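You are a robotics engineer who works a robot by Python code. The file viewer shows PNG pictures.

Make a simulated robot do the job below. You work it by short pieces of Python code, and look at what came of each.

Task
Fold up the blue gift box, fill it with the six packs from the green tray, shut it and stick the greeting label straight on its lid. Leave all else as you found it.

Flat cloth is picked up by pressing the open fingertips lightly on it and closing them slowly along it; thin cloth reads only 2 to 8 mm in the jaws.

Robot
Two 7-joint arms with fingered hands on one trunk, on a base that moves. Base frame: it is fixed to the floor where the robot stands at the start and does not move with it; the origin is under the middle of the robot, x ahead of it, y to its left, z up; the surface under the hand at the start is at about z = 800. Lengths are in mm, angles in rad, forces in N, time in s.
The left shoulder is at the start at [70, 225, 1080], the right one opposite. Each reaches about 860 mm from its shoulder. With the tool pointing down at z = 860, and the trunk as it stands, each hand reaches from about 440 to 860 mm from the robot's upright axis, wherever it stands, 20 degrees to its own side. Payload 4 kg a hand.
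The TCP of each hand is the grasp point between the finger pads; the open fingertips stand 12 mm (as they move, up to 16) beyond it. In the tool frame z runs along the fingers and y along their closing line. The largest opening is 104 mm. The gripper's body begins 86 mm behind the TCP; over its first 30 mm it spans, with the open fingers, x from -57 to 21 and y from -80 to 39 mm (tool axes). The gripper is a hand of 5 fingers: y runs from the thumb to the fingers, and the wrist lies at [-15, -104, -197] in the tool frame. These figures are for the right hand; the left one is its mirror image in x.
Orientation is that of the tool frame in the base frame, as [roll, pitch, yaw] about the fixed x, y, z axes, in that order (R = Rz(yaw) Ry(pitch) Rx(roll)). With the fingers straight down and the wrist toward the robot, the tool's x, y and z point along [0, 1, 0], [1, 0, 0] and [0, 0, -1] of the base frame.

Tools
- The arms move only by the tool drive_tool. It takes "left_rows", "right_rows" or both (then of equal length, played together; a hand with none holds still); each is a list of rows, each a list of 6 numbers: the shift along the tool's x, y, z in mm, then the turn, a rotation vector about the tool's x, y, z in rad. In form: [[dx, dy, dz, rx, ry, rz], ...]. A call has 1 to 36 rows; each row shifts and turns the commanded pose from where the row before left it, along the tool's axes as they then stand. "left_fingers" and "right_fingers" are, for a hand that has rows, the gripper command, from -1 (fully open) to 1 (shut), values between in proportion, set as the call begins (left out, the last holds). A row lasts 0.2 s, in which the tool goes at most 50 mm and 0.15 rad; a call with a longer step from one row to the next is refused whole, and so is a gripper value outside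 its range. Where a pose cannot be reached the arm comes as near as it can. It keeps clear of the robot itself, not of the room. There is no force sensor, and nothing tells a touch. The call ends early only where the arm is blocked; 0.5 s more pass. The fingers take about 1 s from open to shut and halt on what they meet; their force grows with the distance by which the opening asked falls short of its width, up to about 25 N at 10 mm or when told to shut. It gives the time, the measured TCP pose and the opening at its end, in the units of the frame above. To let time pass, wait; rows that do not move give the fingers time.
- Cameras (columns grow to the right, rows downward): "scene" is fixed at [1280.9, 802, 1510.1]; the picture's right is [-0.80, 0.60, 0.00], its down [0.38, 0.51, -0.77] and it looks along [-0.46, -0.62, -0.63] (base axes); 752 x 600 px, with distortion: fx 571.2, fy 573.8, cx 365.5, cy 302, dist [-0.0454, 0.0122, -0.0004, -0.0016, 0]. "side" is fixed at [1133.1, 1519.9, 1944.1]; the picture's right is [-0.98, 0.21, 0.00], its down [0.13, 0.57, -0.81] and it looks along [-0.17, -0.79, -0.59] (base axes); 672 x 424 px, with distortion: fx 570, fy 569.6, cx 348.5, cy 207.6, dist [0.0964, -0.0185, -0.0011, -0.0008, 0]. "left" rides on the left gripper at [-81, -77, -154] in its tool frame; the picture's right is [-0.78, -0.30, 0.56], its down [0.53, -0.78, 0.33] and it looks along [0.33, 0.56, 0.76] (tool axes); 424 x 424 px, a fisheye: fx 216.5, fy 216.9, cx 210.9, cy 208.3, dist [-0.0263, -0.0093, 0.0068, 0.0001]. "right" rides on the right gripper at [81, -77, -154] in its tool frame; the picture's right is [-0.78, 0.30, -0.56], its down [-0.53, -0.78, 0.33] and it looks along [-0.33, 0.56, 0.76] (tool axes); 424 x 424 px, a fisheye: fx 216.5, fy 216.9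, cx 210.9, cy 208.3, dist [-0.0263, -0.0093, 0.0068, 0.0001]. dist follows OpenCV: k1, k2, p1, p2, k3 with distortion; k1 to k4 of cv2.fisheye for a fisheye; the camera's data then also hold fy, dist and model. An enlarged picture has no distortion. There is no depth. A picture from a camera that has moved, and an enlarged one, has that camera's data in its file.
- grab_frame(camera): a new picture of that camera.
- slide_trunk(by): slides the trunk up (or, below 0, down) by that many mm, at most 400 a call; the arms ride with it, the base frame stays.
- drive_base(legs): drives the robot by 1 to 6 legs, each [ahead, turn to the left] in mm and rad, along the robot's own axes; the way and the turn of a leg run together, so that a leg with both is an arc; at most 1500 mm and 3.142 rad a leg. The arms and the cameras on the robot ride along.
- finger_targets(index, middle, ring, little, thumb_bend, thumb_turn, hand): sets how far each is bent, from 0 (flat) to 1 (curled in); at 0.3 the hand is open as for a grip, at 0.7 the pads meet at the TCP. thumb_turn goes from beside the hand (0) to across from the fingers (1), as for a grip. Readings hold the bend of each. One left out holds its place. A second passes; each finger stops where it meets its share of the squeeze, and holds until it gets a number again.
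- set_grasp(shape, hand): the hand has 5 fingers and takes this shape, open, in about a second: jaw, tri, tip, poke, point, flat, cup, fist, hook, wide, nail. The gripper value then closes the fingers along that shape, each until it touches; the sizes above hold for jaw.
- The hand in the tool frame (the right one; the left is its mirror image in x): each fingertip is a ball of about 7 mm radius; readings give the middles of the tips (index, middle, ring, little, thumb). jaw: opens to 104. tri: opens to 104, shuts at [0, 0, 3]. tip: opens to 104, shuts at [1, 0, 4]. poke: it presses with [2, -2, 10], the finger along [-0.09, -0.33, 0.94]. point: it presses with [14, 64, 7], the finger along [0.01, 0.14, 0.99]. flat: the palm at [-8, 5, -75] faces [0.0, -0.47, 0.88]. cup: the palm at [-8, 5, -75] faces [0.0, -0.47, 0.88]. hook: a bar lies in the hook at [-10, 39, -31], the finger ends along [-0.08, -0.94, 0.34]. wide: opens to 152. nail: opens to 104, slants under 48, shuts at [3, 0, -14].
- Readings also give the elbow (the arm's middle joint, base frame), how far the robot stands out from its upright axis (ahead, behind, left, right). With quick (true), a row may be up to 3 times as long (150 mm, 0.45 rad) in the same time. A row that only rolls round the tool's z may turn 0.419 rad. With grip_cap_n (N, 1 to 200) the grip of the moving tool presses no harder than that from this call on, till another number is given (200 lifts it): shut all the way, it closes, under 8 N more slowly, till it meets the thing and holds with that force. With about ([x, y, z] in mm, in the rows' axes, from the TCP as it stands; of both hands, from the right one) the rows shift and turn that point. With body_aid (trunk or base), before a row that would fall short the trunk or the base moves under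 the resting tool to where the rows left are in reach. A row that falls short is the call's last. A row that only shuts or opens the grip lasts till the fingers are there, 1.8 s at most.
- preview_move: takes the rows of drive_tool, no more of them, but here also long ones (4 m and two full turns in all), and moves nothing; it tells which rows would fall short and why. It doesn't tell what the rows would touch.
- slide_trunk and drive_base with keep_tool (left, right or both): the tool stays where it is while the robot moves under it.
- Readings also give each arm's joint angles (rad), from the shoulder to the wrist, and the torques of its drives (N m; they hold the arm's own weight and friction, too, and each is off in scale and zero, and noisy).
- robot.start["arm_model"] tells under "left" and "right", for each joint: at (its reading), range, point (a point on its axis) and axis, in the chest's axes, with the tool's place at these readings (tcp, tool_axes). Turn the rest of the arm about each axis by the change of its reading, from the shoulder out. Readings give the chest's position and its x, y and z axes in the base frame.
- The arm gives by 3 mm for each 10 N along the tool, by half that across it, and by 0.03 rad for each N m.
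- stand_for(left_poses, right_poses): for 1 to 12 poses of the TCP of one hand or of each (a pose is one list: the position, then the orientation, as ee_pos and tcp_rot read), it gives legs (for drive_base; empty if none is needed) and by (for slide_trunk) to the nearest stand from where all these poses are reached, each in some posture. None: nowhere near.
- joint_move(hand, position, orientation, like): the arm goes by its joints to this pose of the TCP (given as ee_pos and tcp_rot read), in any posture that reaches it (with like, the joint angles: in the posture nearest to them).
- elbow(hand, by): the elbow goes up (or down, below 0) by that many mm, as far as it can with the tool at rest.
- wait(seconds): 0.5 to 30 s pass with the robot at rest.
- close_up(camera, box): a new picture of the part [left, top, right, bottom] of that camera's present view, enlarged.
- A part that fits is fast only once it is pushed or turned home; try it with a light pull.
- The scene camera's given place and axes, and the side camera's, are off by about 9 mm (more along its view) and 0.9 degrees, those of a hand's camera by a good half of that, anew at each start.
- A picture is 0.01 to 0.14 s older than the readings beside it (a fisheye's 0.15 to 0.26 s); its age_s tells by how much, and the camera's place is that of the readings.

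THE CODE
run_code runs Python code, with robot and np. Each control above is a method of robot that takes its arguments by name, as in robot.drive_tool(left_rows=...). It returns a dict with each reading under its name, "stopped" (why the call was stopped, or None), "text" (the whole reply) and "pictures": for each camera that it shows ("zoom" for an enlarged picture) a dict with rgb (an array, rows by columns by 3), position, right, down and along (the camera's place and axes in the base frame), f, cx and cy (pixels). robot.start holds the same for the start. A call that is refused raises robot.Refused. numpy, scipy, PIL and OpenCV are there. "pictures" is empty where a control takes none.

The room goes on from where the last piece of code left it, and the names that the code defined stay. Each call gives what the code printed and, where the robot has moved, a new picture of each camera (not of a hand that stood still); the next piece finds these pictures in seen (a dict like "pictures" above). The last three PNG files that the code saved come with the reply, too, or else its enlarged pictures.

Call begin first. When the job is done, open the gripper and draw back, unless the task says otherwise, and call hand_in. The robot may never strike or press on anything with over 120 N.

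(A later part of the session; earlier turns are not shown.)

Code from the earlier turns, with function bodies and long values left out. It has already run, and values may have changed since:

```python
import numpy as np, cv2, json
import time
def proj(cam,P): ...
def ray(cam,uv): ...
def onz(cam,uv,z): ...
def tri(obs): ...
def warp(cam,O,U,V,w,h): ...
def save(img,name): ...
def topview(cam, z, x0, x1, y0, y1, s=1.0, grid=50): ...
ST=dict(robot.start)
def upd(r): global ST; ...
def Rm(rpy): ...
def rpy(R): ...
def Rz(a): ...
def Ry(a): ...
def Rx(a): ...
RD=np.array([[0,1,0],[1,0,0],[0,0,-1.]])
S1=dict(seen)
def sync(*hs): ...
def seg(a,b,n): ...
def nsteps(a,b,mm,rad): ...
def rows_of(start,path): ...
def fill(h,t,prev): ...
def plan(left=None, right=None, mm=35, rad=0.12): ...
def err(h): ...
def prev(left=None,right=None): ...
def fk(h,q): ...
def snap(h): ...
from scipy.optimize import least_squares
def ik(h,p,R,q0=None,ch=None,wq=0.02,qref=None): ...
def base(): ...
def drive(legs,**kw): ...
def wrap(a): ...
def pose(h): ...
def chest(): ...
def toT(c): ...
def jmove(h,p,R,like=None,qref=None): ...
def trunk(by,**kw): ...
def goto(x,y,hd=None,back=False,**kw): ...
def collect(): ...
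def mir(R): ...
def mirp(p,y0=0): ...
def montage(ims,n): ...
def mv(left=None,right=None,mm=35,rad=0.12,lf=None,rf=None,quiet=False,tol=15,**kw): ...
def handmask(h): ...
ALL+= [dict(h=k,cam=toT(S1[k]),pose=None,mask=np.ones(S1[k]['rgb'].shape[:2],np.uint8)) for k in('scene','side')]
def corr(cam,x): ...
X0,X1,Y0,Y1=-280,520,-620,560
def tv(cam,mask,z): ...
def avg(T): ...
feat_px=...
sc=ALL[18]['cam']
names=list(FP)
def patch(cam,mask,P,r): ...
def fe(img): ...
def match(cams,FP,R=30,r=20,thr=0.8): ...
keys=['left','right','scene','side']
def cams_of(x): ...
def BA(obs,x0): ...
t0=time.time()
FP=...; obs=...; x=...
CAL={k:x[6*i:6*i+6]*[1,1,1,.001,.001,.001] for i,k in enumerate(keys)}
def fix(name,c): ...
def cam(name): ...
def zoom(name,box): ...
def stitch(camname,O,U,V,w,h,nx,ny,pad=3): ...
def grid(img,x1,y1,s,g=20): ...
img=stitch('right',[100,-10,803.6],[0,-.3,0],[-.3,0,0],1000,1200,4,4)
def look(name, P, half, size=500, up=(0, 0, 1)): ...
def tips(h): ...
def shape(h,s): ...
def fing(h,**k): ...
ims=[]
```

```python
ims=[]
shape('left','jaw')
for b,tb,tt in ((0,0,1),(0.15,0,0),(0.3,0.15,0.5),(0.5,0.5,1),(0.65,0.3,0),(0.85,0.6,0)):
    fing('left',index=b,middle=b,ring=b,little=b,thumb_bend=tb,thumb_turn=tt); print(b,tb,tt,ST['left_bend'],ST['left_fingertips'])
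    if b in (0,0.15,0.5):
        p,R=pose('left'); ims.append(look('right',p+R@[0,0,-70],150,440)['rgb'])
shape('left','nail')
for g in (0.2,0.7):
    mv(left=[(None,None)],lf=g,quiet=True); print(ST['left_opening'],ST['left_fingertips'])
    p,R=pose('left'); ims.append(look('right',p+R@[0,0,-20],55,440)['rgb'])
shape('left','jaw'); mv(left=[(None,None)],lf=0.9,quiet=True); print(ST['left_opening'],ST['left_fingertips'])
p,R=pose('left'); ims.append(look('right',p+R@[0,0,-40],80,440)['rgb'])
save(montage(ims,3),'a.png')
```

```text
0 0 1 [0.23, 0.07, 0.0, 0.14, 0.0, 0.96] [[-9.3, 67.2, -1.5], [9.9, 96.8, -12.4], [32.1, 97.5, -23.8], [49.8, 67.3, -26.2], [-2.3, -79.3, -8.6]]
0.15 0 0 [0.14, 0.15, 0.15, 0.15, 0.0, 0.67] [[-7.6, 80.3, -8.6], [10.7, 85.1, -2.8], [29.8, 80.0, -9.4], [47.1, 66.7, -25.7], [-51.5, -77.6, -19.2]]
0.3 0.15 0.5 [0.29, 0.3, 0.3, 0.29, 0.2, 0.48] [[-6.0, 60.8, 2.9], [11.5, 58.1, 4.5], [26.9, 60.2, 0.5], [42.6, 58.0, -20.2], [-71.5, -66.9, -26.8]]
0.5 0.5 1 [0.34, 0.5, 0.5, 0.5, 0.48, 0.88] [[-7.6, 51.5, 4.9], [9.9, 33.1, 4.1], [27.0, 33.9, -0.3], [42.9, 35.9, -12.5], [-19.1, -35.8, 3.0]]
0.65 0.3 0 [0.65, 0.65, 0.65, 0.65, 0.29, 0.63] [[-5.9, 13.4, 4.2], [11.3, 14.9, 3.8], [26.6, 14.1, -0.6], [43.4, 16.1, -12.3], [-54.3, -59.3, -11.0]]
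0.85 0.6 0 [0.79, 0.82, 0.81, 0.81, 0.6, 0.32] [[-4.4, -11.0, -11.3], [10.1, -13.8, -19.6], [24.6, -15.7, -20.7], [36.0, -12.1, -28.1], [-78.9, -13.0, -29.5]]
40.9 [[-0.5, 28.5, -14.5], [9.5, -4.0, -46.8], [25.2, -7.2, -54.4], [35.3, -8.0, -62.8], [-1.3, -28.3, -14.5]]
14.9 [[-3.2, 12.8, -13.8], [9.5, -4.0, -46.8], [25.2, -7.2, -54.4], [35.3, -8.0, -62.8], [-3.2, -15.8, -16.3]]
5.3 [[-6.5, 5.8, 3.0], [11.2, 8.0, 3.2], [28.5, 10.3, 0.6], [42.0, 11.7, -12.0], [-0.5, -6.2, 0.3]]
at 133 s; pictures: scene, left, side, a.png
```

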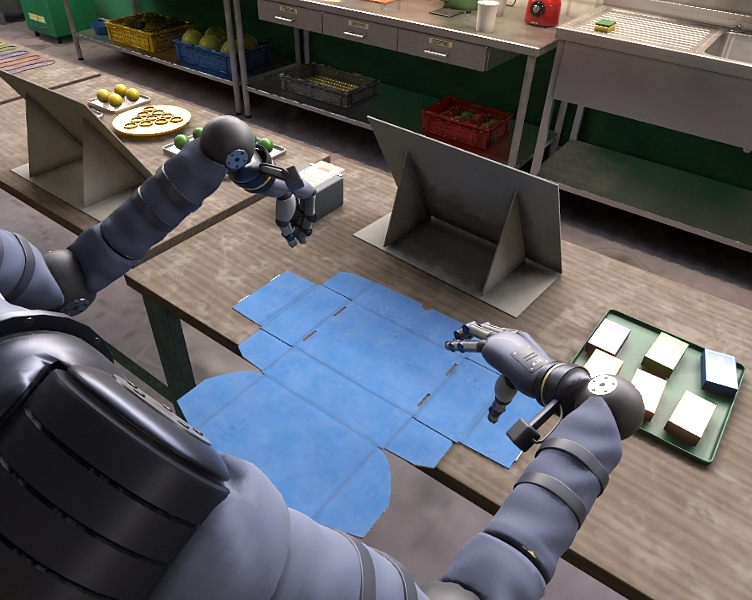

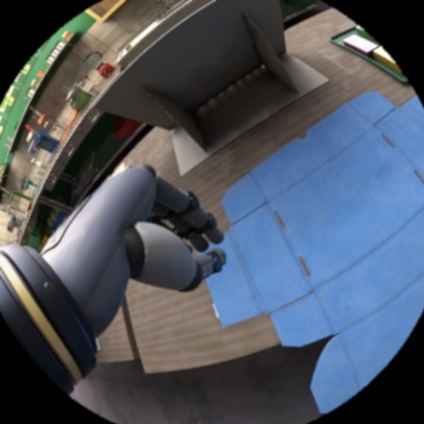

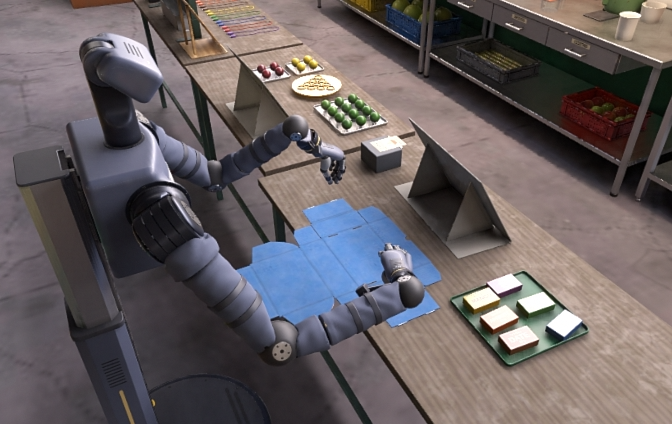

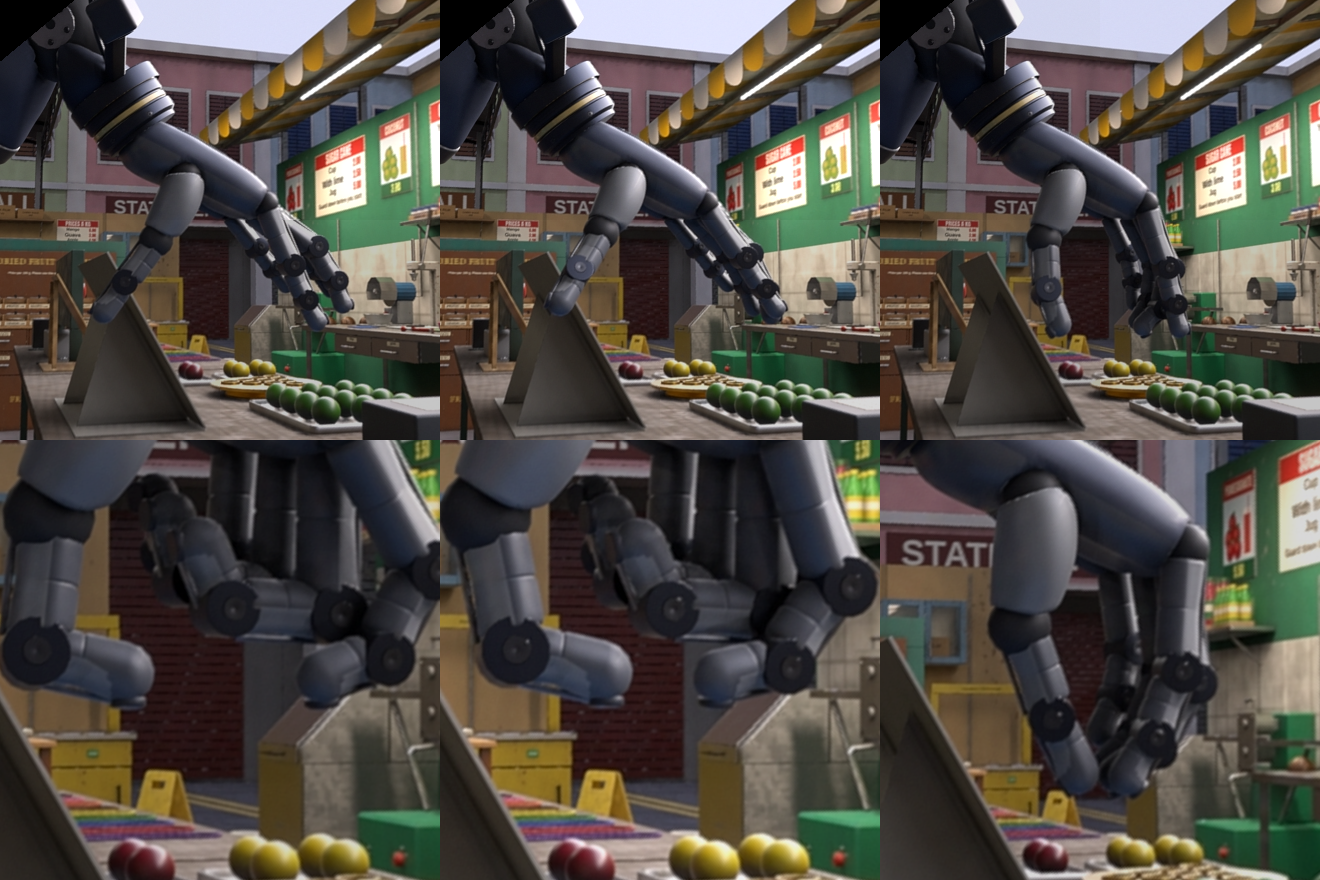

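```python
# box frame: a toward the front wall, b to the left when a = +X, origin base centre, mid-thickness
A2,B2,HW,HB,HS,SP,HI,LD,LW,TK=81.5,128.5,77.5,78.5,78.5,6.5,76.,159.,119.,72.
def T4(R=np.eye(3),p=(0,0,0)):
    T=np.eye(4);T[:3,:3]=R;T[:3,3]=p;return T
def hinge(p,yaw,ang):  # child frame: x outward along the panel, y along the hinge, z inner face
    return T4(Rz(yaw),p)@T4(Ry(-ang))
BX=dict(x=149.,y=-35.3,yaw=-0.25,F=0,B=0,lid=0,tuck=0,dP=0,dM=0,FP=0,FM=0,BP=0,BM=0,SP=0,SM=0,pP=0,pM=0,iP=0,iM=0)
def frames(s=None):
    s=s or BX; T={}
    T['base']=b=T4(Rz(s['yaw']),[s['x'],s['y'],s.get('z',802.)])
    T['F']=b@hinge([A2,0,0],0,s['F']); T['B']=b@hinge([-A2,0,0],180,s['B'])
    T['lid']=T['B']@hinge([HB,0,0],0,s['lid']); T['tuck']=T['lid']@hinge([LD,0,0],0,s['tuck'])
    for n,g in(('P',1),('M',-1)):
        T['F'+n]=T['F']@hinge([0,126*g,0],90*g,s['F'+n]); T['B'+n]=T['B']@hinge([0,-126*g,0],-90*g,s['B'+n])
        T['d'+n]=T['lid']@hinge([0,-LW*g,0],-90*g,s['d'+n])
        T['S'+n]=b@hinge([0,B2*g,0],90*g,s['S'+n]); T['p'+n]=T['S'+n]@hinge([HS,0,0],0,s['p'+n]); T['i'+n]=T['p'+n]@hinge([SP,0,0],0,s['i'+n])
    return T
def _ear(g): return [(0,2.5*g),(73,2.5*g),(77,6*g),(77,59*g),(52,71*g),(0,75*g)]
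def _dust(g): return [(0,2.5*g),(11,4*g),(23,9.5*g),(35,19*g),(46,32*g),(58,49*g),(69,69*g),(69,128*g),(0,152.5*g)]
POLY={'base':[(-A2,-B2),(A2,-B2),(A2,B2),(-A2,B2)],'F':[(0,-126),(HW,-126),(HW,126),(0,126)],'B':[(0,-126),(HB,-126),(HB,126),(0,126)],
 'lid':[(0,-LW),(LD,-LW),(LD,LW),(0,LW)],'tuck':[(0,-114),(52,-114),(66,-108),(TK,-94),(TK,94),(66,108),(52,114),(0,114)],
 'FP':_ear(-1),'FM':_ear(1),'BP':_ear(1),'BM':_ear(-1),'dP':_dust(1),'dM':_dust(-1)}
for n in 'PM':
    POLY['S'+n]=[(0,-83),(HS,-83),(HS,83),(0,83)]; POLY['p'+n]=[(0,-78.5),(SP,-78.5),(SP,78.5),(0,78.5)]
    POLY['i'+n]=[(0,-78.5),(HI,-75.7),(HI,-58),(HI+3,-57),(HI+3,-29),(HI,-28),(HI,28),(HI+3,29),(HI+3,57),(HI,58),(HI,75.7),(0,78.5)]
def pt(name,x,y,z=0,s=None): return (frames(s)[name]@[x,y,z,1])[:3]
def wire(c,s=None,col=(255,255,0),img=None,only=None):
    img=np.ascontiguousarray(c['rgb'].copy() if img is None else img); T=frames(s)
    for k,pl in POLY.items():
        if only and k not in only: continue
        pl=np.array(pl+[pl[0]],float); P=np.concatenate([np.linspace(pl[i],pl[i+1],7) for i in range(len(pl)-1)])
        P=(np.c_[P,np.zeros(len(P)),np.ones(len(P))]@T[k].T)[:,:3]
        if ((P-c['position'])@c['along']).min()<5 and c.get('model')!='fisheye': continue
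        uv=np.clip(proj(c,P),-3000,3000); cv2.polylines(img,[np.round(uv*8).astype(np.int32)],False,col,1,cv2.LINE_AA,3)
    return img
def handpts(h,p,R,tp=None):
    g=1 if h=='right' else -1; tp=np.array(ST[h+'_fingertips'] if tp is None else tp,float)*[g,1,1]
    out=[];lab=[]
    def cap(a,b,r0,r1,n,l):
        for t in np.linspace(0,1,n): out.append(list(np.array(a)*(1-t)+np.array(b)*t)+[r0*(1-t)+r1*t]); lab.append(l)
    M=np.array([[9,33,-82],[-11,34,-84],[-29,31,-85],[-45,25,-89.]])
    for i in range(4):
        d=tp[i]-M[i]; L=np.linalg.norm(d); Lf=[91,93,90,80][i]; bul=np.sqrt(max(0,Lf**2-L**2))/2*0.85
        n=np.array([0,d[2],-d[1]])/np.hypot(d[1],d[2]); k1=M[i]+d*0.42+n*bul; k2=M[i]+d*0.82+n*bul*0.65
        cap(M[i],k1,11,9,5,'f%d'%i);cap(k1,k2,9,8.5,4,'f%d'%i);cap(k2,tp[i],8.5,7,3,'f%d'%i)
        cap(M[i]+[0,-5,-2],[-15+(M[i][0]+17)*0.6,-42,-122],13,20,6,'palm')
    Tc=np.array([5,-26,-99.]); d=tp[4]-Tc; L=np.linalg.norm(d); bul=np.sqrt(max(0,108**2-L**2))/2*0.8
    n=np.array([0,-d[2],d[1]])/np.hypot(d[1],d[2]); k1=Tc+d*0.42+n*bul*0.8;k2=Tc+d*0.78+n*bul*0.7
    cap(Tc,k1,16,14,4,'th');cap(k1,k2,11,10,4,'th');cap(k2,tp[4],9.5,7.5,3,'th')
    cap([-15,-66,-150],[-15,-104,-197],38,46,4,'wrist'); cap([20,-85,-170],[86,-85,-166],15,24,4,'cam')
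    o=np.array(out); return p+(o[:,:3]*[g,1,1])@R.T, o[:,3], np.array(lab)
def polydist(pl,q):
    pl=np.array(pl,float); a=pl; b=np.roll(pl,-1,0); e=b-a
    t=np.clip(((q[:,None]-a)*e).sum(-1)/(e*e).sum(-1),0,1); d=np.linalg.norm(q[:,None]-a-t[...,None]*e,axis=-1).min(1)
    cr=((a[:,1]>q[:,1,None])!=(b[:,1]>q[:,1,None]))&(q[:,0,None]<e[:,0]*(q[:,1,None]-a[:,1])/np.where(e[:,1]==0,1e-9,e[:,1])+a[:,0])
    return np.where(cr.sum(1)%2==1,0,d)
EDGE=12.; ZT=800.5
def clear(h,p,R,s=None,tp=None,lim=12):
    P,r,lab=handpts(h,np.asarray(p,float),R,tp); T=frames(s); res={}
    def add(k,d):
        i=np.argmin(d)
        if d[i]<lim: res[k]=f'{lab[i]}:{d[i]:.0f}'
    for k,pl in POLY.items():
        Q=(P-T[k][:3,3])@T[k][:3,:3]; add(k,np.hypot(polydist(pl,Q[:,:2]),Q[:,2])-1.5-r)
    dx=np.maximum(EDGE-P[:,0],0); dz=P[:,2]-ZT
    add('table',np.where(dx>0,np.hypot(dx,np.maximum(dz,0)),dz)-r)
    return res
def hh(pl,Rl,pr,Rr,tl=None,tr=None):
    P,r,l=handpts('left',np.asarray(pl,float),Rl,tl);Q,s_,m=handpts('right',np.asarray(pr,float),Rr,tr)
    D=np.linalg.norm(P[:,None]-Q,axis=-1)-r[:,None]-s_; i,j=np.unravel_index(D.argmin(),D.shape); return round(D[i,j]),l[i],m[j]
def drawhand(c,h,img):
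    P,r,_=handpts(h,*pose(h)); uv=proj(c,P); D=(P-c['position'])@c['along']
    for u,rr,d in zip(uv,r,D): cv2.circle(img,tuple(np.round(u).astype(int).tolist()),int(rr*c['f']/d),(0,255,0),1)
    return img
shape('left','jaw'); p,R=pose('left'); v=look('right',p+R@[0,0,-70],150,600)
c=toT(S1['scene']); c=corr(c,CAL['scene'])
save(np.hstack([drawhand(v,'left',v['rgb'].copy()),wire(c)]),'a.png')
```

```text
at 135 s; pictures: scene, left, side, a.png
```

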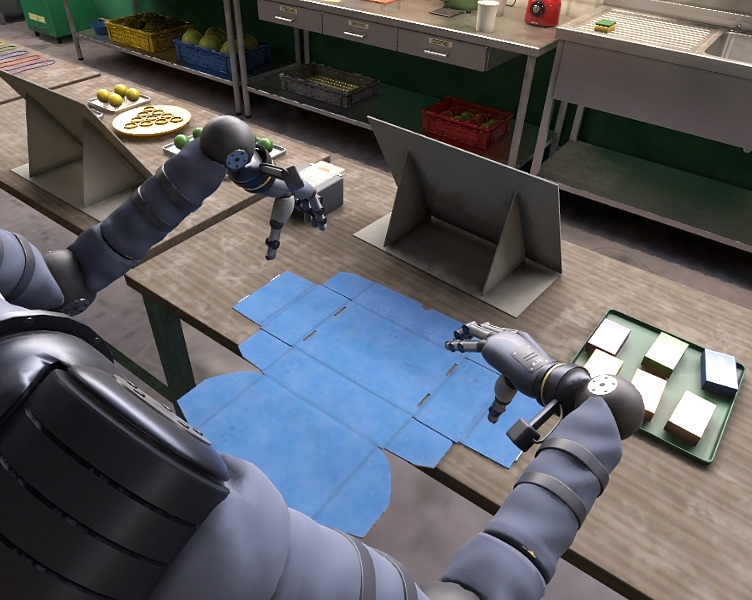

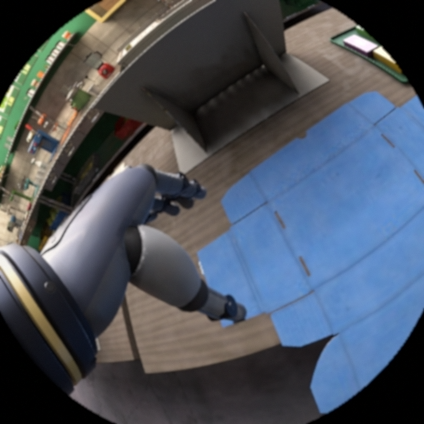

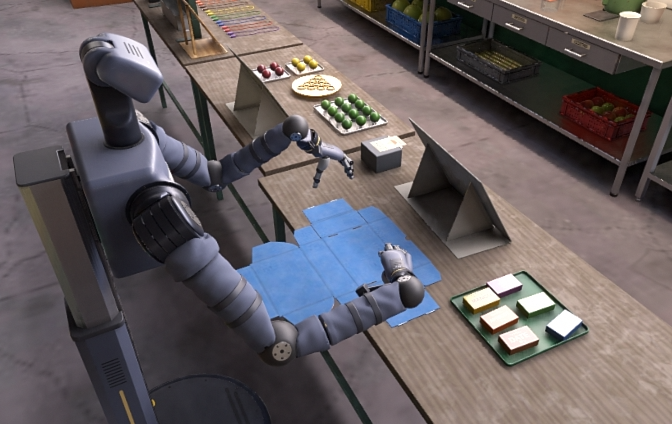

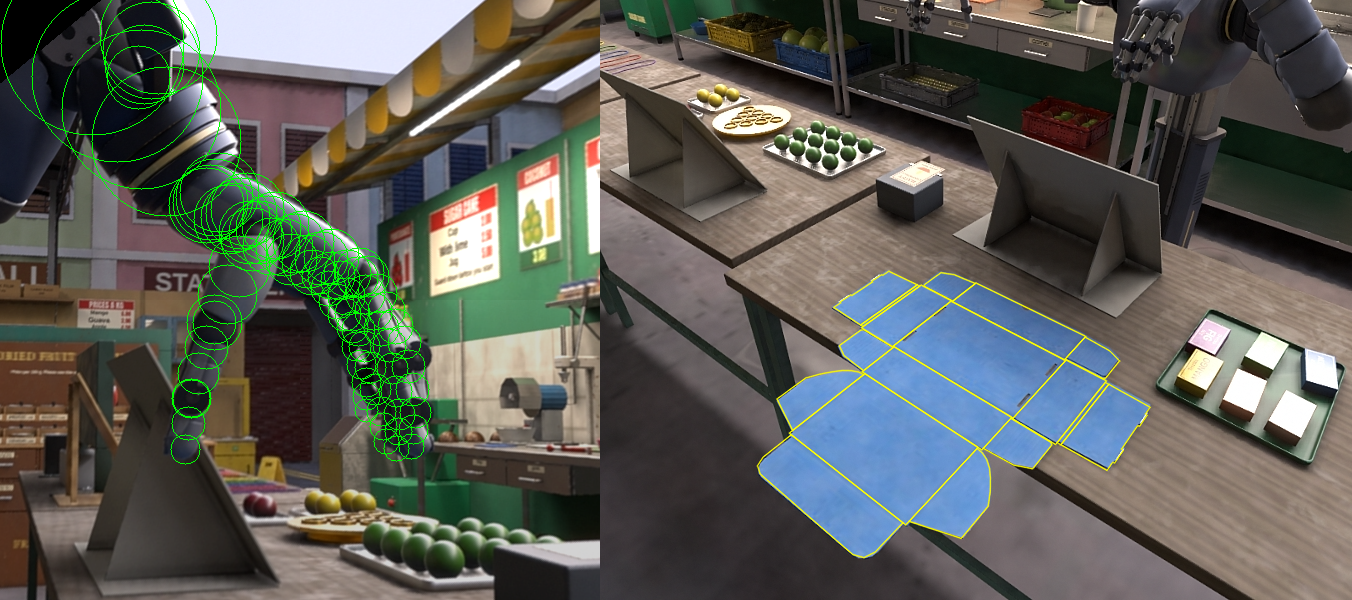

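```python
def Rh(yaw,tilt=0,roll=0): return Rz(yaw)@Ry(-tilt)@Rx(roll)@RD
TIP={}
TIP['flat']=np.array([[-10.6,94.7,-21.5],[9.6,102.0,-15.1],[31.8,90.3,-17.6],[53.0,70.5,-29.9],[-46.0,53.0,-44.8]])
TIP['jaw']=np.array([[-6.5,58.0,1.9],[11.2,58.8,3.3],[28.5,60.5,-0.3],[43.2,57.1,-19.0],[-0.6,-58.9,1.9]])
TIP['beak']=np.array([[-6.5,5.8,3.0],[11.2,8.0,3.2],[28.5,10.3,0.6],[42.0,11.7,-12.0],[-0.5,-6.2,0.3]])
TIP['point']=np.array([[-14.0,64.1,-1.0],[9.4,-8.2,-52.4],[25.3,-8.5,-58.8],[38.0,-10.3,-60.8],[-17.7,33.8,-26.6]])
TIP['poke']=np.array([[-2.3,6.5,4.5],[9.0,-3.2,-45.5],[24.7,-6.8,-49.1],[37.9,-7.9,-55.4],[-10.7,1.2,-39.2]])
def TP(h,s): return TIP[s]*([1,1,1] if h=='left' else [-1,1,1])
def at(P,R,tp): return (np.asarray(P,float)-R@tp, R)
def S(**k): d=dict(BX); d.update(k); return d
def chk(h,path,ch=None,states=None,tp=None,q0=None):
    q=q0
    for i,(p,R) in enumerate(path):
        q,e1,e2,el=ik(h,p,R,q0=q,ch=ch)
        print(i,'p',np.round(p),'q',np.round(q,2).tolist(),'e %.0f %.0f'%(e1,e2),'elb',np.round(el),clear(h,p,R,states[i] if states else None,tp))
tpR=TP('right','flat')
def backpose(th,r=68,b=30):
    R=Rh(22,np.interp(th,[0,40,90,130],[57,57,42,30]))
    return at(pt('B',r,-b,-8.5,S(B=th)),R,tpR[1])
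ths=[0,20,45,70,90,110,125]
HL=(np.array([190,165,803.6+7+2.5]),Rh(-80))
for z in (1100,1180):
    ch=(np.array([-440,-22,z]),np.eye(3)); print('chest',z)
    chk('right',[backpose(t) for t in ths],ch,[S(B=t) for t in ths],tpR)
    chk('left',[HL]*3,ch,[S(B=t) for t in (90,115,130)],TP('left','jaw'))
```

```text
chest 1100
0 p [-44. -12. 700.] q [-0.47, 0.07, -0.51, 1.82, 0.31, 0.29, -0.47] e 0 0 elb [-504. -260.  798.] {'B': 'f1:0', 'lid': 'f0:-3', 'table': 'f2:5'}
1 p [-43. -12. 724.] q [-0.5, 0.05, -0.49, 1.91, 0.27, 0.22, -0.46] e 0 0 elb [-512. -253.  801.] {'B': 'f1:-0', 'lid': 'f1:4', 'table': 'f2:7'}
2 p [-32. -13. 751.] q [-0.51, -0.0, -0.46, 2.01, 0.18, 0.07, -0.4] e 0 0 elb [-514. -237.  803.] {'B': 'f1:-0', 'lid': 'f1:5'}
3 p [-20. -17. 777.] q [-0.47, -0.05, -0.45, 2.16, -0.1, -0.26, -0.15] e 0 0 elb [-504. -222.  799.] {'B': 'f1:0', 'lid': 'f1:5'}
4 p [ -5. -21. 791.] q [-0.3, 0.08, -0.55, 2.22, -0.35, -0.56, 0.24] e 0 0 elb [-452. -263.  780.] {'B': 'f1:-0', 'lid': 'f1:5'}
5 p [ 11. -24. 797.] q [-0.04, 0.27, -0.72, 2.23, -0.37, -0.86, 0.53] e 0 0 elb [-368. -321.  778.] {'B': 'f2:-0', 'lid': 'f1:5'}
6 p [ 23. -26. 796.] q [0.11, 0.32, -0.78, 2.22, -0.28, -1.01, 0.6] e 0 0 elb [-322. -338.  786.] {'B': 'f2:-1', 'lid': 'f1:5'}
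0 p [190. 165. 813.] q [0.98, 0.45, -0.61, 1.09, 1.35, -1.52, -1.07] e 0 0 elb [-110.  337.  946.] {'base': 'f0:8', 'FP': 'f2:4', 'SP': 'f1:-1', 'iP': 'th:0', 'table': 'f1:2'}
1 p [190. 165. 813.] q [0.98, 0.45, -0.61, 1.09, 1.35, -1.52, -1.07] e 0 0 elb [-110.  337.  946.] {'base': 'f0:8', 'FP': 'f2:4', 'SP': 'f1:-1', 'iP': 'th:0', 'table': 'f1:2'}
2 p [190. 165. 813.] q [0.98, 0.45, -0.61, 1.09, 1.35, -1.52, -1.07] e 0 0 elb [-110.  337.  946.] {'base': 'f0:8', 'FP': 'f2:4', 'dP': 'palm:4', 'SP': 'f1:-1', 'iP': 'th:0', 'table': 'f1:2'}
chest 1180
0 p [-44. -12. 700.] q [-0.34, 0.12, -0.59, 1.49, 0.39, 0.55, -0.45] e 0 0 elb [-464. -274.  864.] {'B': 'f1:0', 'lid': 'f0:-3', 'table': 'f2:5'}
1 p [-43. -12. 724.] q [-0.38, 0.11, -0.56, 1.6, 0.37, 0.47, -0.46] e 0 0 elb [-476. -272.  868.] {'B': 'f1:-0', 'lid': 'f1:4', 'table': 'f2:7'}
2 p [-32. -13. 751.] q [-0.41, 0.07, -0.51, 1.72, 0.33, 0.32, -0.46] e 0 0 elb [-486. -261.  871.] {'B': 'f1:-0', 'lid': 'f1:5'}
3 p [-20. -17. 777.] q [-0.46, -0.03, -0.41, 1.9, 0.15, -0.01, -0.35] e 0 0 elb [-499. -230.  876.] {'B': 'f1:0', 'lid': 'f1:5'}
4 p [ -5. -21. 791.] q [-0.41, -0.05, -0.41, 1.99, -0.07, -0.25, -0.13] e 0 0 elb [-484. -224.  871.] {'B': 'f1:-0', 'lid': 'f1:5'}
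5 p [ 11. -24. 797.] q [-0.27, 0.06, -0.5, 2.02, -0.29, -0.49, 0.21] e 0 0 elb [-441. -258.  857.] {'B': 'f2:-0', 'lid': 'f1:5'}
6 p [ 23. -26. 796.] q [-0.11, 0.2, -0.63, 2.02, -0.34, -0.68, 0.45] e 0 0 elb [-390. -300.  854.] {'B': 'f2:-1', 'lid': 'f1:5'}
0 p [190. 165. 813.] q [0.9, 0.41, -0.61, 0.96, 1.31, -1.41, -1.21] e 0 0 elb [-119.  323. 1001.] {'base': 'f0:8', 'FP': 'f2:4', 'SP': 'f1:-1', 'iP': 'th:0', 'table': 'f1:2'}
1 p [190. 165. 813.] q [0.9, 0.41, -0.61, 0.96, 1.31, -1.41, -1.21] e 0 0 elb [-119.  323. 1001.] {'base': 'f0:8', 'FP': 'f2:4', 'SP': 'f1:-1', 'iP': 'th:0', 'table': 'f1:2'}
2 p [190. 165. 813.] q [0.9, 0.41, -0.61, 0.96, 1.31, -1.41, -1.21] e 0 0 elb [-119.  323. 1001.] {'base': 'f0:8', 'FP': 'f2:4', 'dP': 'palm:4', 'SP': 'f1:-1', 'iP': 'th:0', 'table': 'f1:2'}
at 135 s; pictures: none, as the robot has not moved
```

```python
mv(right=[([20,-340,950],Rh(22,30))]); shape('right','flat')
drive([[25,0]]); trunk(-80)
mv(left=[([150,165,870],Rh(-80))])
def tq(h): return np.array(ST[h+'_joint torques'])
for z in (830,818,814,812,810,808):
    mv(left=[([150,165,z],None)],mm=15,quiet=True); print(z,pose('left')[0],tips('left')[:,2],ST['left_joint torques'])
mv(left=[(None,None)]); print(tips('left'))
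```

```text
right at [  20.5 -338.8  950.6] err [0.5 1.2 0.6] [0.1 0.4 0. ] open 103.6
base [-446.  -21.] 0.5 odo [1388.6, 390.5, -2.87] out [676.0, 270.0, 370.0, 462.0]
left at [149.1 163.9 870.3] err [-0.9 -1.1  0.3] [-0.1  0.2 -0.4] open 95.0
830 [150.6 163.8 828.6] [825.1 824.2 828.8 847.  827.3] [16.65, 3.63, 5.4, 7.54, 0.77, 0.25, 0.03]
818 [149.7 166.  816.6] [813.1 812.2 816.8 835.1 815.3] [16.45, 2.98, 4.95, 6.91, 0.79, 0.27, -0.01]
814 [150.4 164.9 814.2] [810.7 809.9 814.5 832.8 812.9] [15.43, 3.17, 4.91, 6.4, 0.73, 0.24, -0.04]
812 [150.7 165.3 814. ] [810.8 810.  814.7 833.1 812.4] [12.89, 3.06, 3.54, 6.07, 0.44, -0.03, -0.05]
810 [150.6 165.1 813.9] [811.1 810.3 815.  833.4 811.9] [11.96, 3.05, 2.69, 5.8, 0.34, -0.17, 0.0]
808 [150.6 164.9 813.3] [810.7 810.  814.8 833.2 811. ] [10.9, 2.69, 2.3, 5.08, 0.11, -0.22, -0.09]
left at [151.  164.8 812.3] err [ 1.  -0.2  4.3] [-1.2 -0.5 -0.1] open 94.9
[[155.2 105.1 809.9]
 [171.2 108.4 810.8]
 [188.8 111.6 813.9]
 [202.7 117.5 832.3]
 [140.3 223.1 809.9]]
at 151 s; pictures: scene, right, left, side
```

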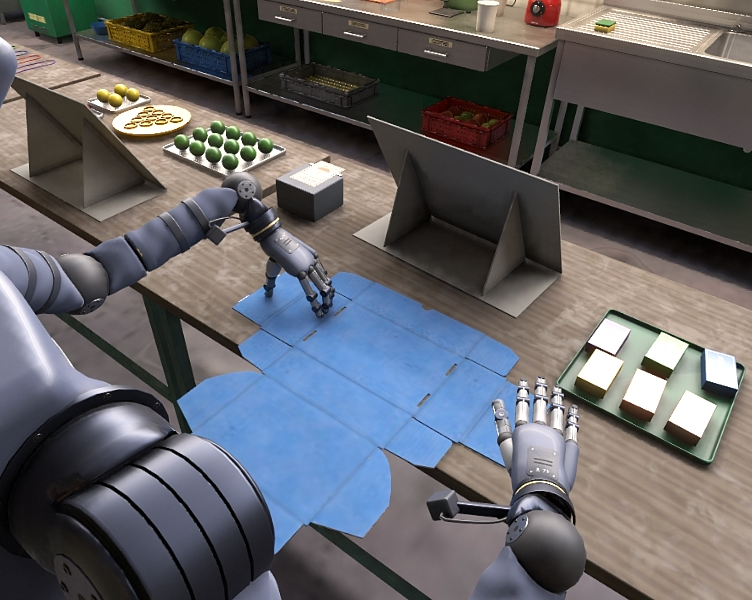

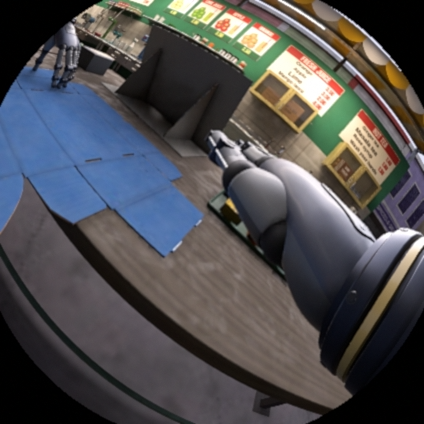

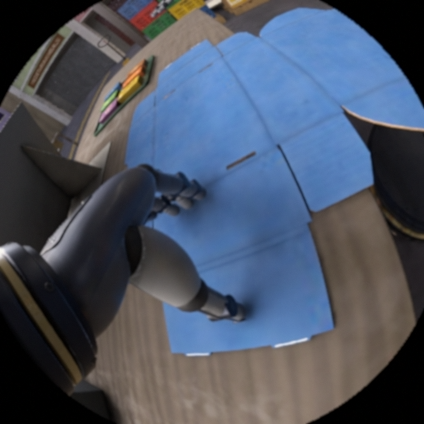

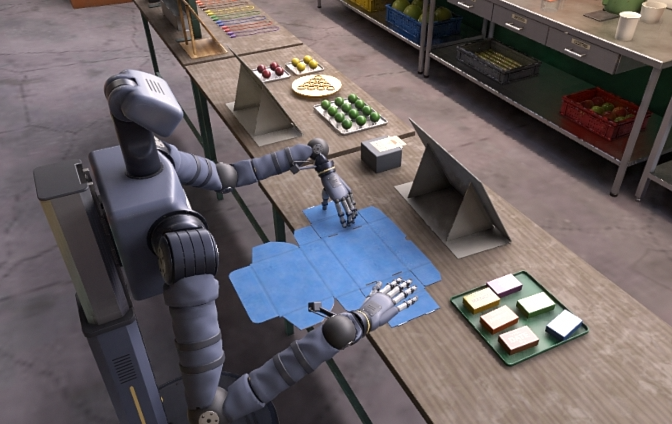

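```python
tpR=np.array(ST['right_fingertips']); print(tpR)
p0,R0=backpose(0)
W=[at([-30,-330,900],Rh(22,45),tpR[1]), at([-25,-320,770],R0,tpR[1]), at([-15,-5,770],R0,tpR[1])]
path=plan(right=W,mm=100,rad=0.4)['right']; chk('right',path,q0=np.array(ST['right_joint angles']))
prev(right=W)
```

```text
[[ 11.7  96.1 -24.2]
 [-11.2 105.6 -19. ]
 [-31.7  96.7 -22.8]
 [-55.4  74.5 -33.8]
 [ 40.1  56.6 -47.5]]
0 p [ -23. -341.  841.] q [-0.53, 0.39, 0.45, 2.14, 1.41, -0.68, -0.88] e 0 0 elb [-509. -382.  898.] {}
1 p [ -91. -343.  812.] q [-0.52, -0.06, 0.74, 2.08, 1.67, -1.07, -1.41] e 0 0 elb [-524. -241.  873.] {}
2 p [ -79. -334.  741.] q [-0.39, -0.15, 0.77, 1.77, 1.78, -1.18, -1.75] e 0 0 elb [-486. -212.  858.] {}
3 p [ -68. -325.  671.] q [-0.25, -0.14, 0.83, 1.38, 1.88, -1.32, -2.06] e 0 0 elb [-441. -215.  845.] {}
4 p [ -65. -246.  671.] q [-0.31, -0.29, 0.71, 1.49, 1.85, -1.22, -2.14] e 0 0 elb [-458. -166.  858.] {}
5 p [ -63. -168.  671.] q [-0.41, -0.35, 0.49, 1.53, 1.92, -1.06, -2.28] e 0 0 elb [-483. -142.  873.] {}
6 p [-60. -89. 671.] q [-0.48, -0.35, 0.22, 1.51, 2.08, -0.88, -2.49] e 0 0 elb [-501. -138.  882.] {}
7 p [-58. -10. 671.] q [-0.48, -0.35, -0.01, 1.43, 2.29, -0.74, -2.76] e 0 0 elb [-500. -133.  884.] {}
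every row is in reach
right fingertips at the last pose, as now bent (base frame): [[1001.0, 249.0, 764.0], [980.0, 262.0, 770.0], [974.0, 283.0, 764.0], [978.0, 315.0, 751.0], [1051.0, 251.0, 744.0]]
at 153 s; pictures: scene, left, side
```

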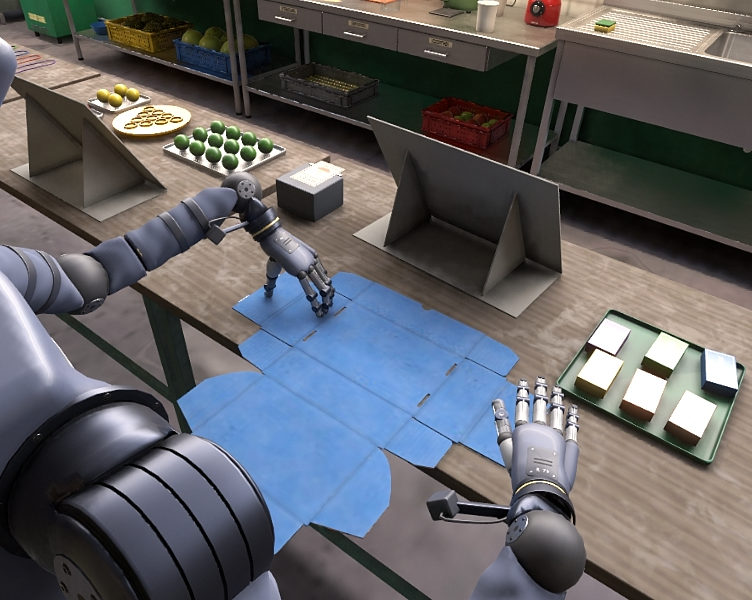

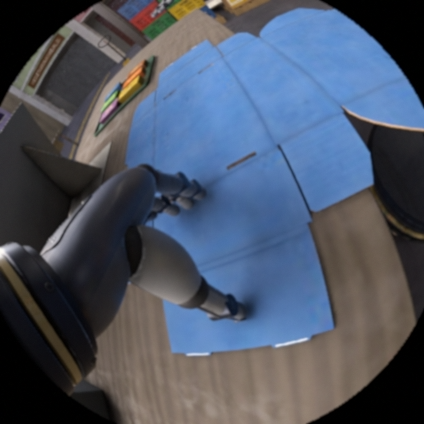

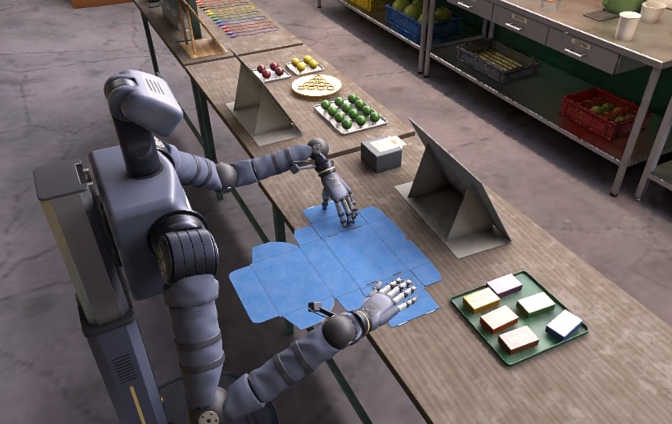

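```python
mv(right=W[:2]); print(ST['right_joint angles'],ST['right_elbow'])
mv(right=W[2:]); print(ST['right_joint angles'],tips('right'))
```

```text
right at [ -69.3 -322.4  672.4] err [-1.5  2.8  1.3] [ 0.3 -0.2 -0. ] open 0.0
[-0.422, 0.08, 0.461, 1.391, 2.286, -1.056, -2.218] [1368.1, 651.9, 859.6]
MSG ["right hand out of reach, approached as far as the arm can: row 10 (row 10: the arm would meet the robot's body; short by 10.0 mm and 0.0 rad)"]
right at [-58.2 -21.  669.9] err [ -0.5 -10.8  -1.2] [ 0.1 -0.1 -0.2]
Traceback (most recent call last):
  File "code30", line 3, in <module>
    mv(right=W[2:]); print(ST['right_joint angles'],tips('right'))
    ~~^^^^^^^^^^^^^
  File "code21", line 18, in mv
    sync(*paths); raise RuntimeError('stopped')
                  ^^^^^^^^^^^^^^^^^^^^^^^^^^^^^
RuntimeError: stopped
at 158 s; pictures: scene, right, left, side
```

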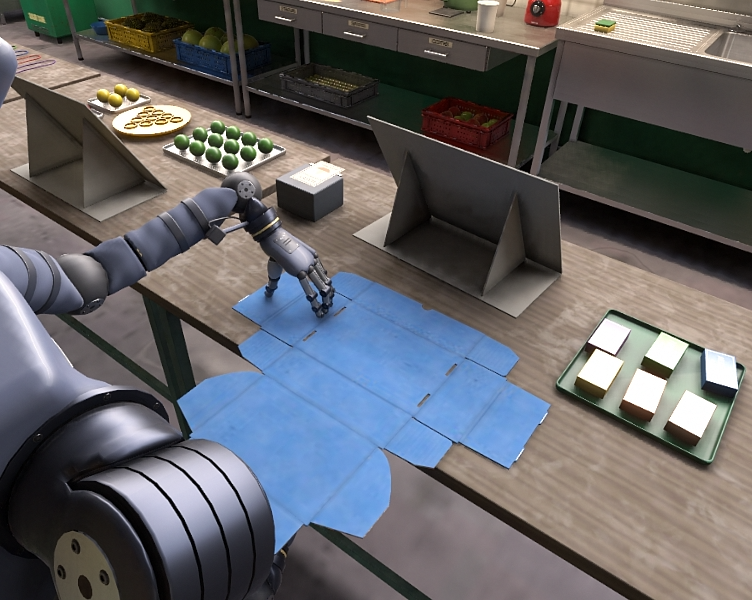

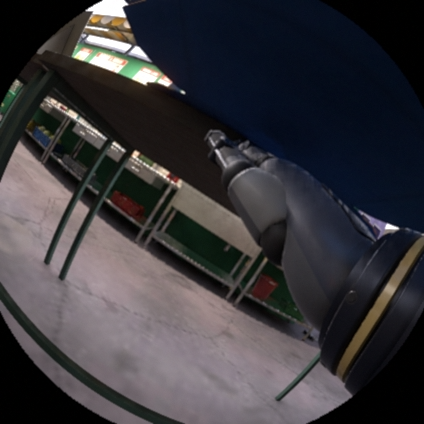

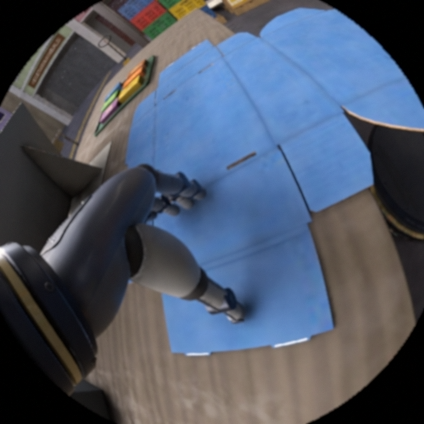

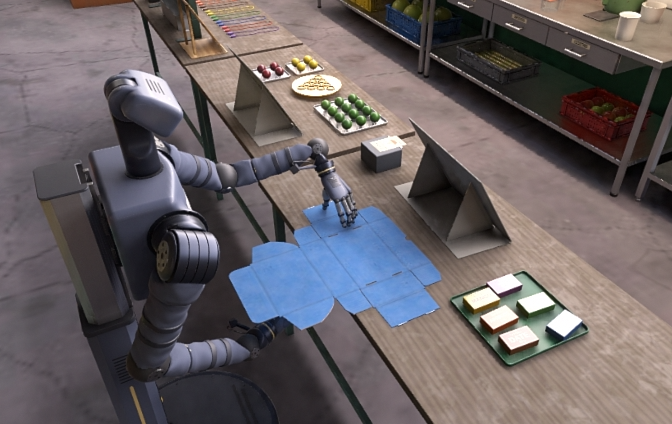

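```python
print(tips('left'),ST['left_bend'],err('left'),ST['right_joint angles'])
def backpose(th,r=68,b=5,off=0):
    R=Rh(22,np.interp(th,[0,40,90,130],[57,57,42,30]))
    return at(pt('B',r,-b,-8.5-off,S(B=th)),R,tpR[1])
mv(right=[backpose(0,72,off=8)],mm=20)
mv(right=[backpose(t,r) for t,r in((0,72),(10,70),(20,69),(30,68),(45,68))],mm=8)
print(ST['right_joint torques'],tips('right'),tips('left'))
def views(s=None,P=None,half=260,names=('scene','side','left'),size=500,name='a.png'):
    s=s or BX; P=[s['x']-30,s['y'],860] if P is None else P
    vs={n:look(n,P,half,size) for n in names}
    save(np.vstack([np.hstack([v['rgb'] for v in vs.values()]),np.hstack([wire(v,s) for v in vs.values()])]),name); return vs
V=views(S(B=45),P=[20,-35,880])
```

```text
[[153.9 105.1 810.9]
 [170.5 109.3 811.2]
 [187.4 111.7 814.9]
 [201.4 117.5 833.3]
 [138.8 222.5 810.9]] [0.31, 0.3, 0.3, 0.31, 0.08, 0.97] (array([-0.4, -0.2,  5.3]), array([-1.2, -0.4, -0.1])) [-0.461, -0.14, -0.23, 1.44, 2.731, -0.62, -3.014]
right at [-48.  -35.1 686.6] err [-0.7 -0.3  0. ] [ 0.1 -0.1 -0.1] open 0.0
right at [-32.1 -33.8 745.6] err [-0.4  2.1 -0.7] [0.2 0.  0.1] open 95.7
[2.22, -2.6, -2.99, 10.15, 0.12, -1.97, 0.14] [[ -4.5 -10.3 838.6]
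 [ 12.7 -27.6 842.1]
 [ 13.2 -49.9 838.1]
 [  1.1 -78.2 824.2]
 [-53.7   0.4 819.3]] [[154.3 104.9 810.9]
 [173.  107.6 810.1]
 [187.8 111.6 814.9]
 [201.8 117.6 833.3]
 [138.5 221.9 811.5]]
at 167 s; pictures: scene, right, left, side, a.png
```

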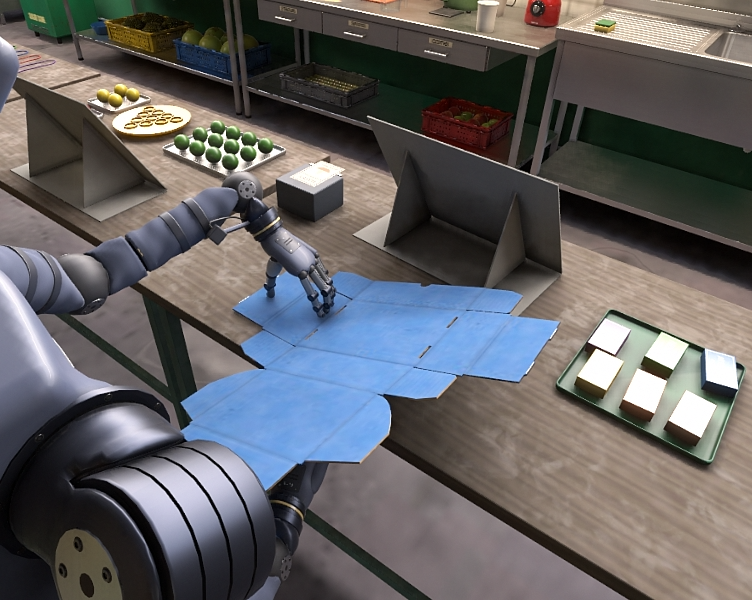

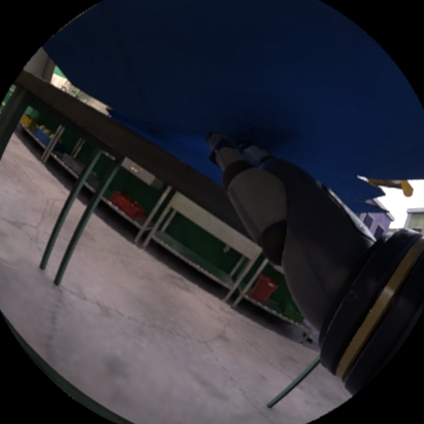

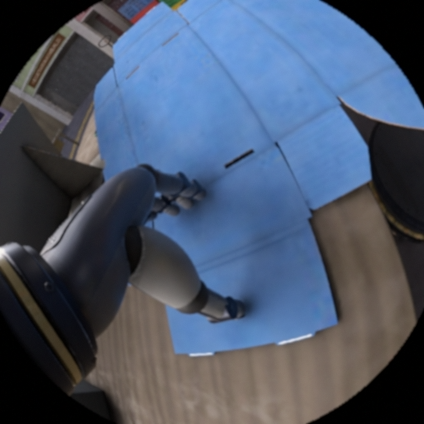

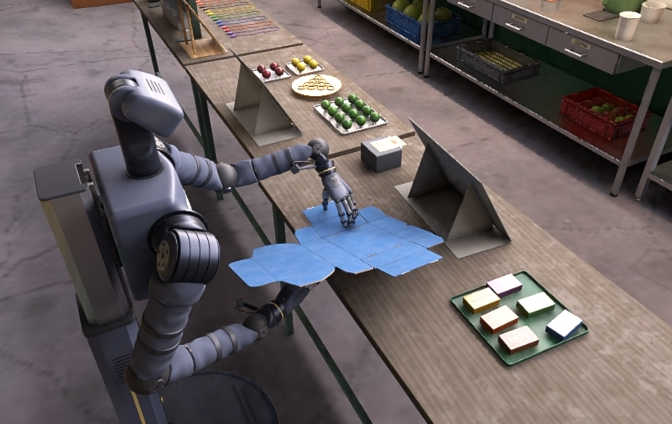

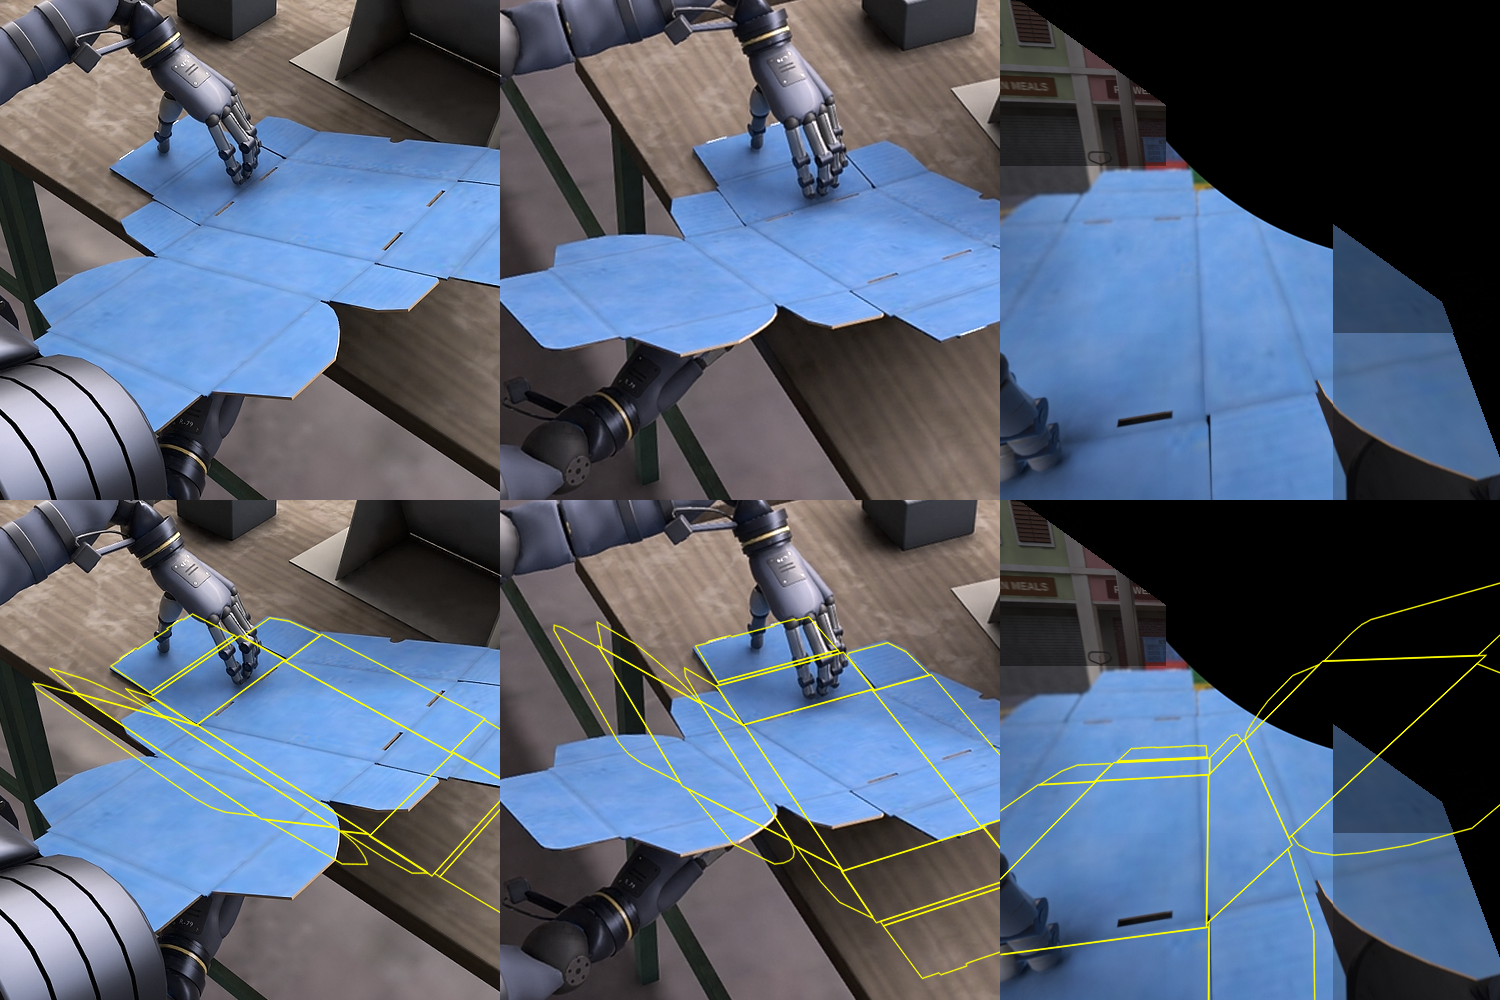

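```python
mv(right=[backpose(t,r) for t,r in((30,68),(20,69),(10,70),(0,72))]+[backpose(0,74,off=12)],mm=8)
V=views(S(),P=[100,-100,810],half=300,names=('scene','side'),size=600,name='b.png')
mv(left=[([150,165,850],None)],mm=15); shape('left','jaw'); print(ST['left_bend'],ST['left_fingertips'])
V=views(S(),P=[120,50,810],half=300,names=('scene','side'),size=600)
```

```text
right at [-50.3 -34.  683.4] err [-1.   0.9  0.8] [-0.1 -0.   0.1] open 0.0
left at [148.7 165.  849.9] err [-1.3 -0.  -0.1] [-0.   0.2 -0.1] open 101.5
[0.31, 0.3, 0.3, 0.31, 0.33, 0.97] [[-6.1, 59.5, 3.7], [11.6, 59.0, 3.4], [28.1, 58.9, -0.2], [42.9, 55.9, -18.6], [-1.1, -58.6, 2.1]]
at 176 s; pictures: scene, right, left, side, b.png, a.png
```

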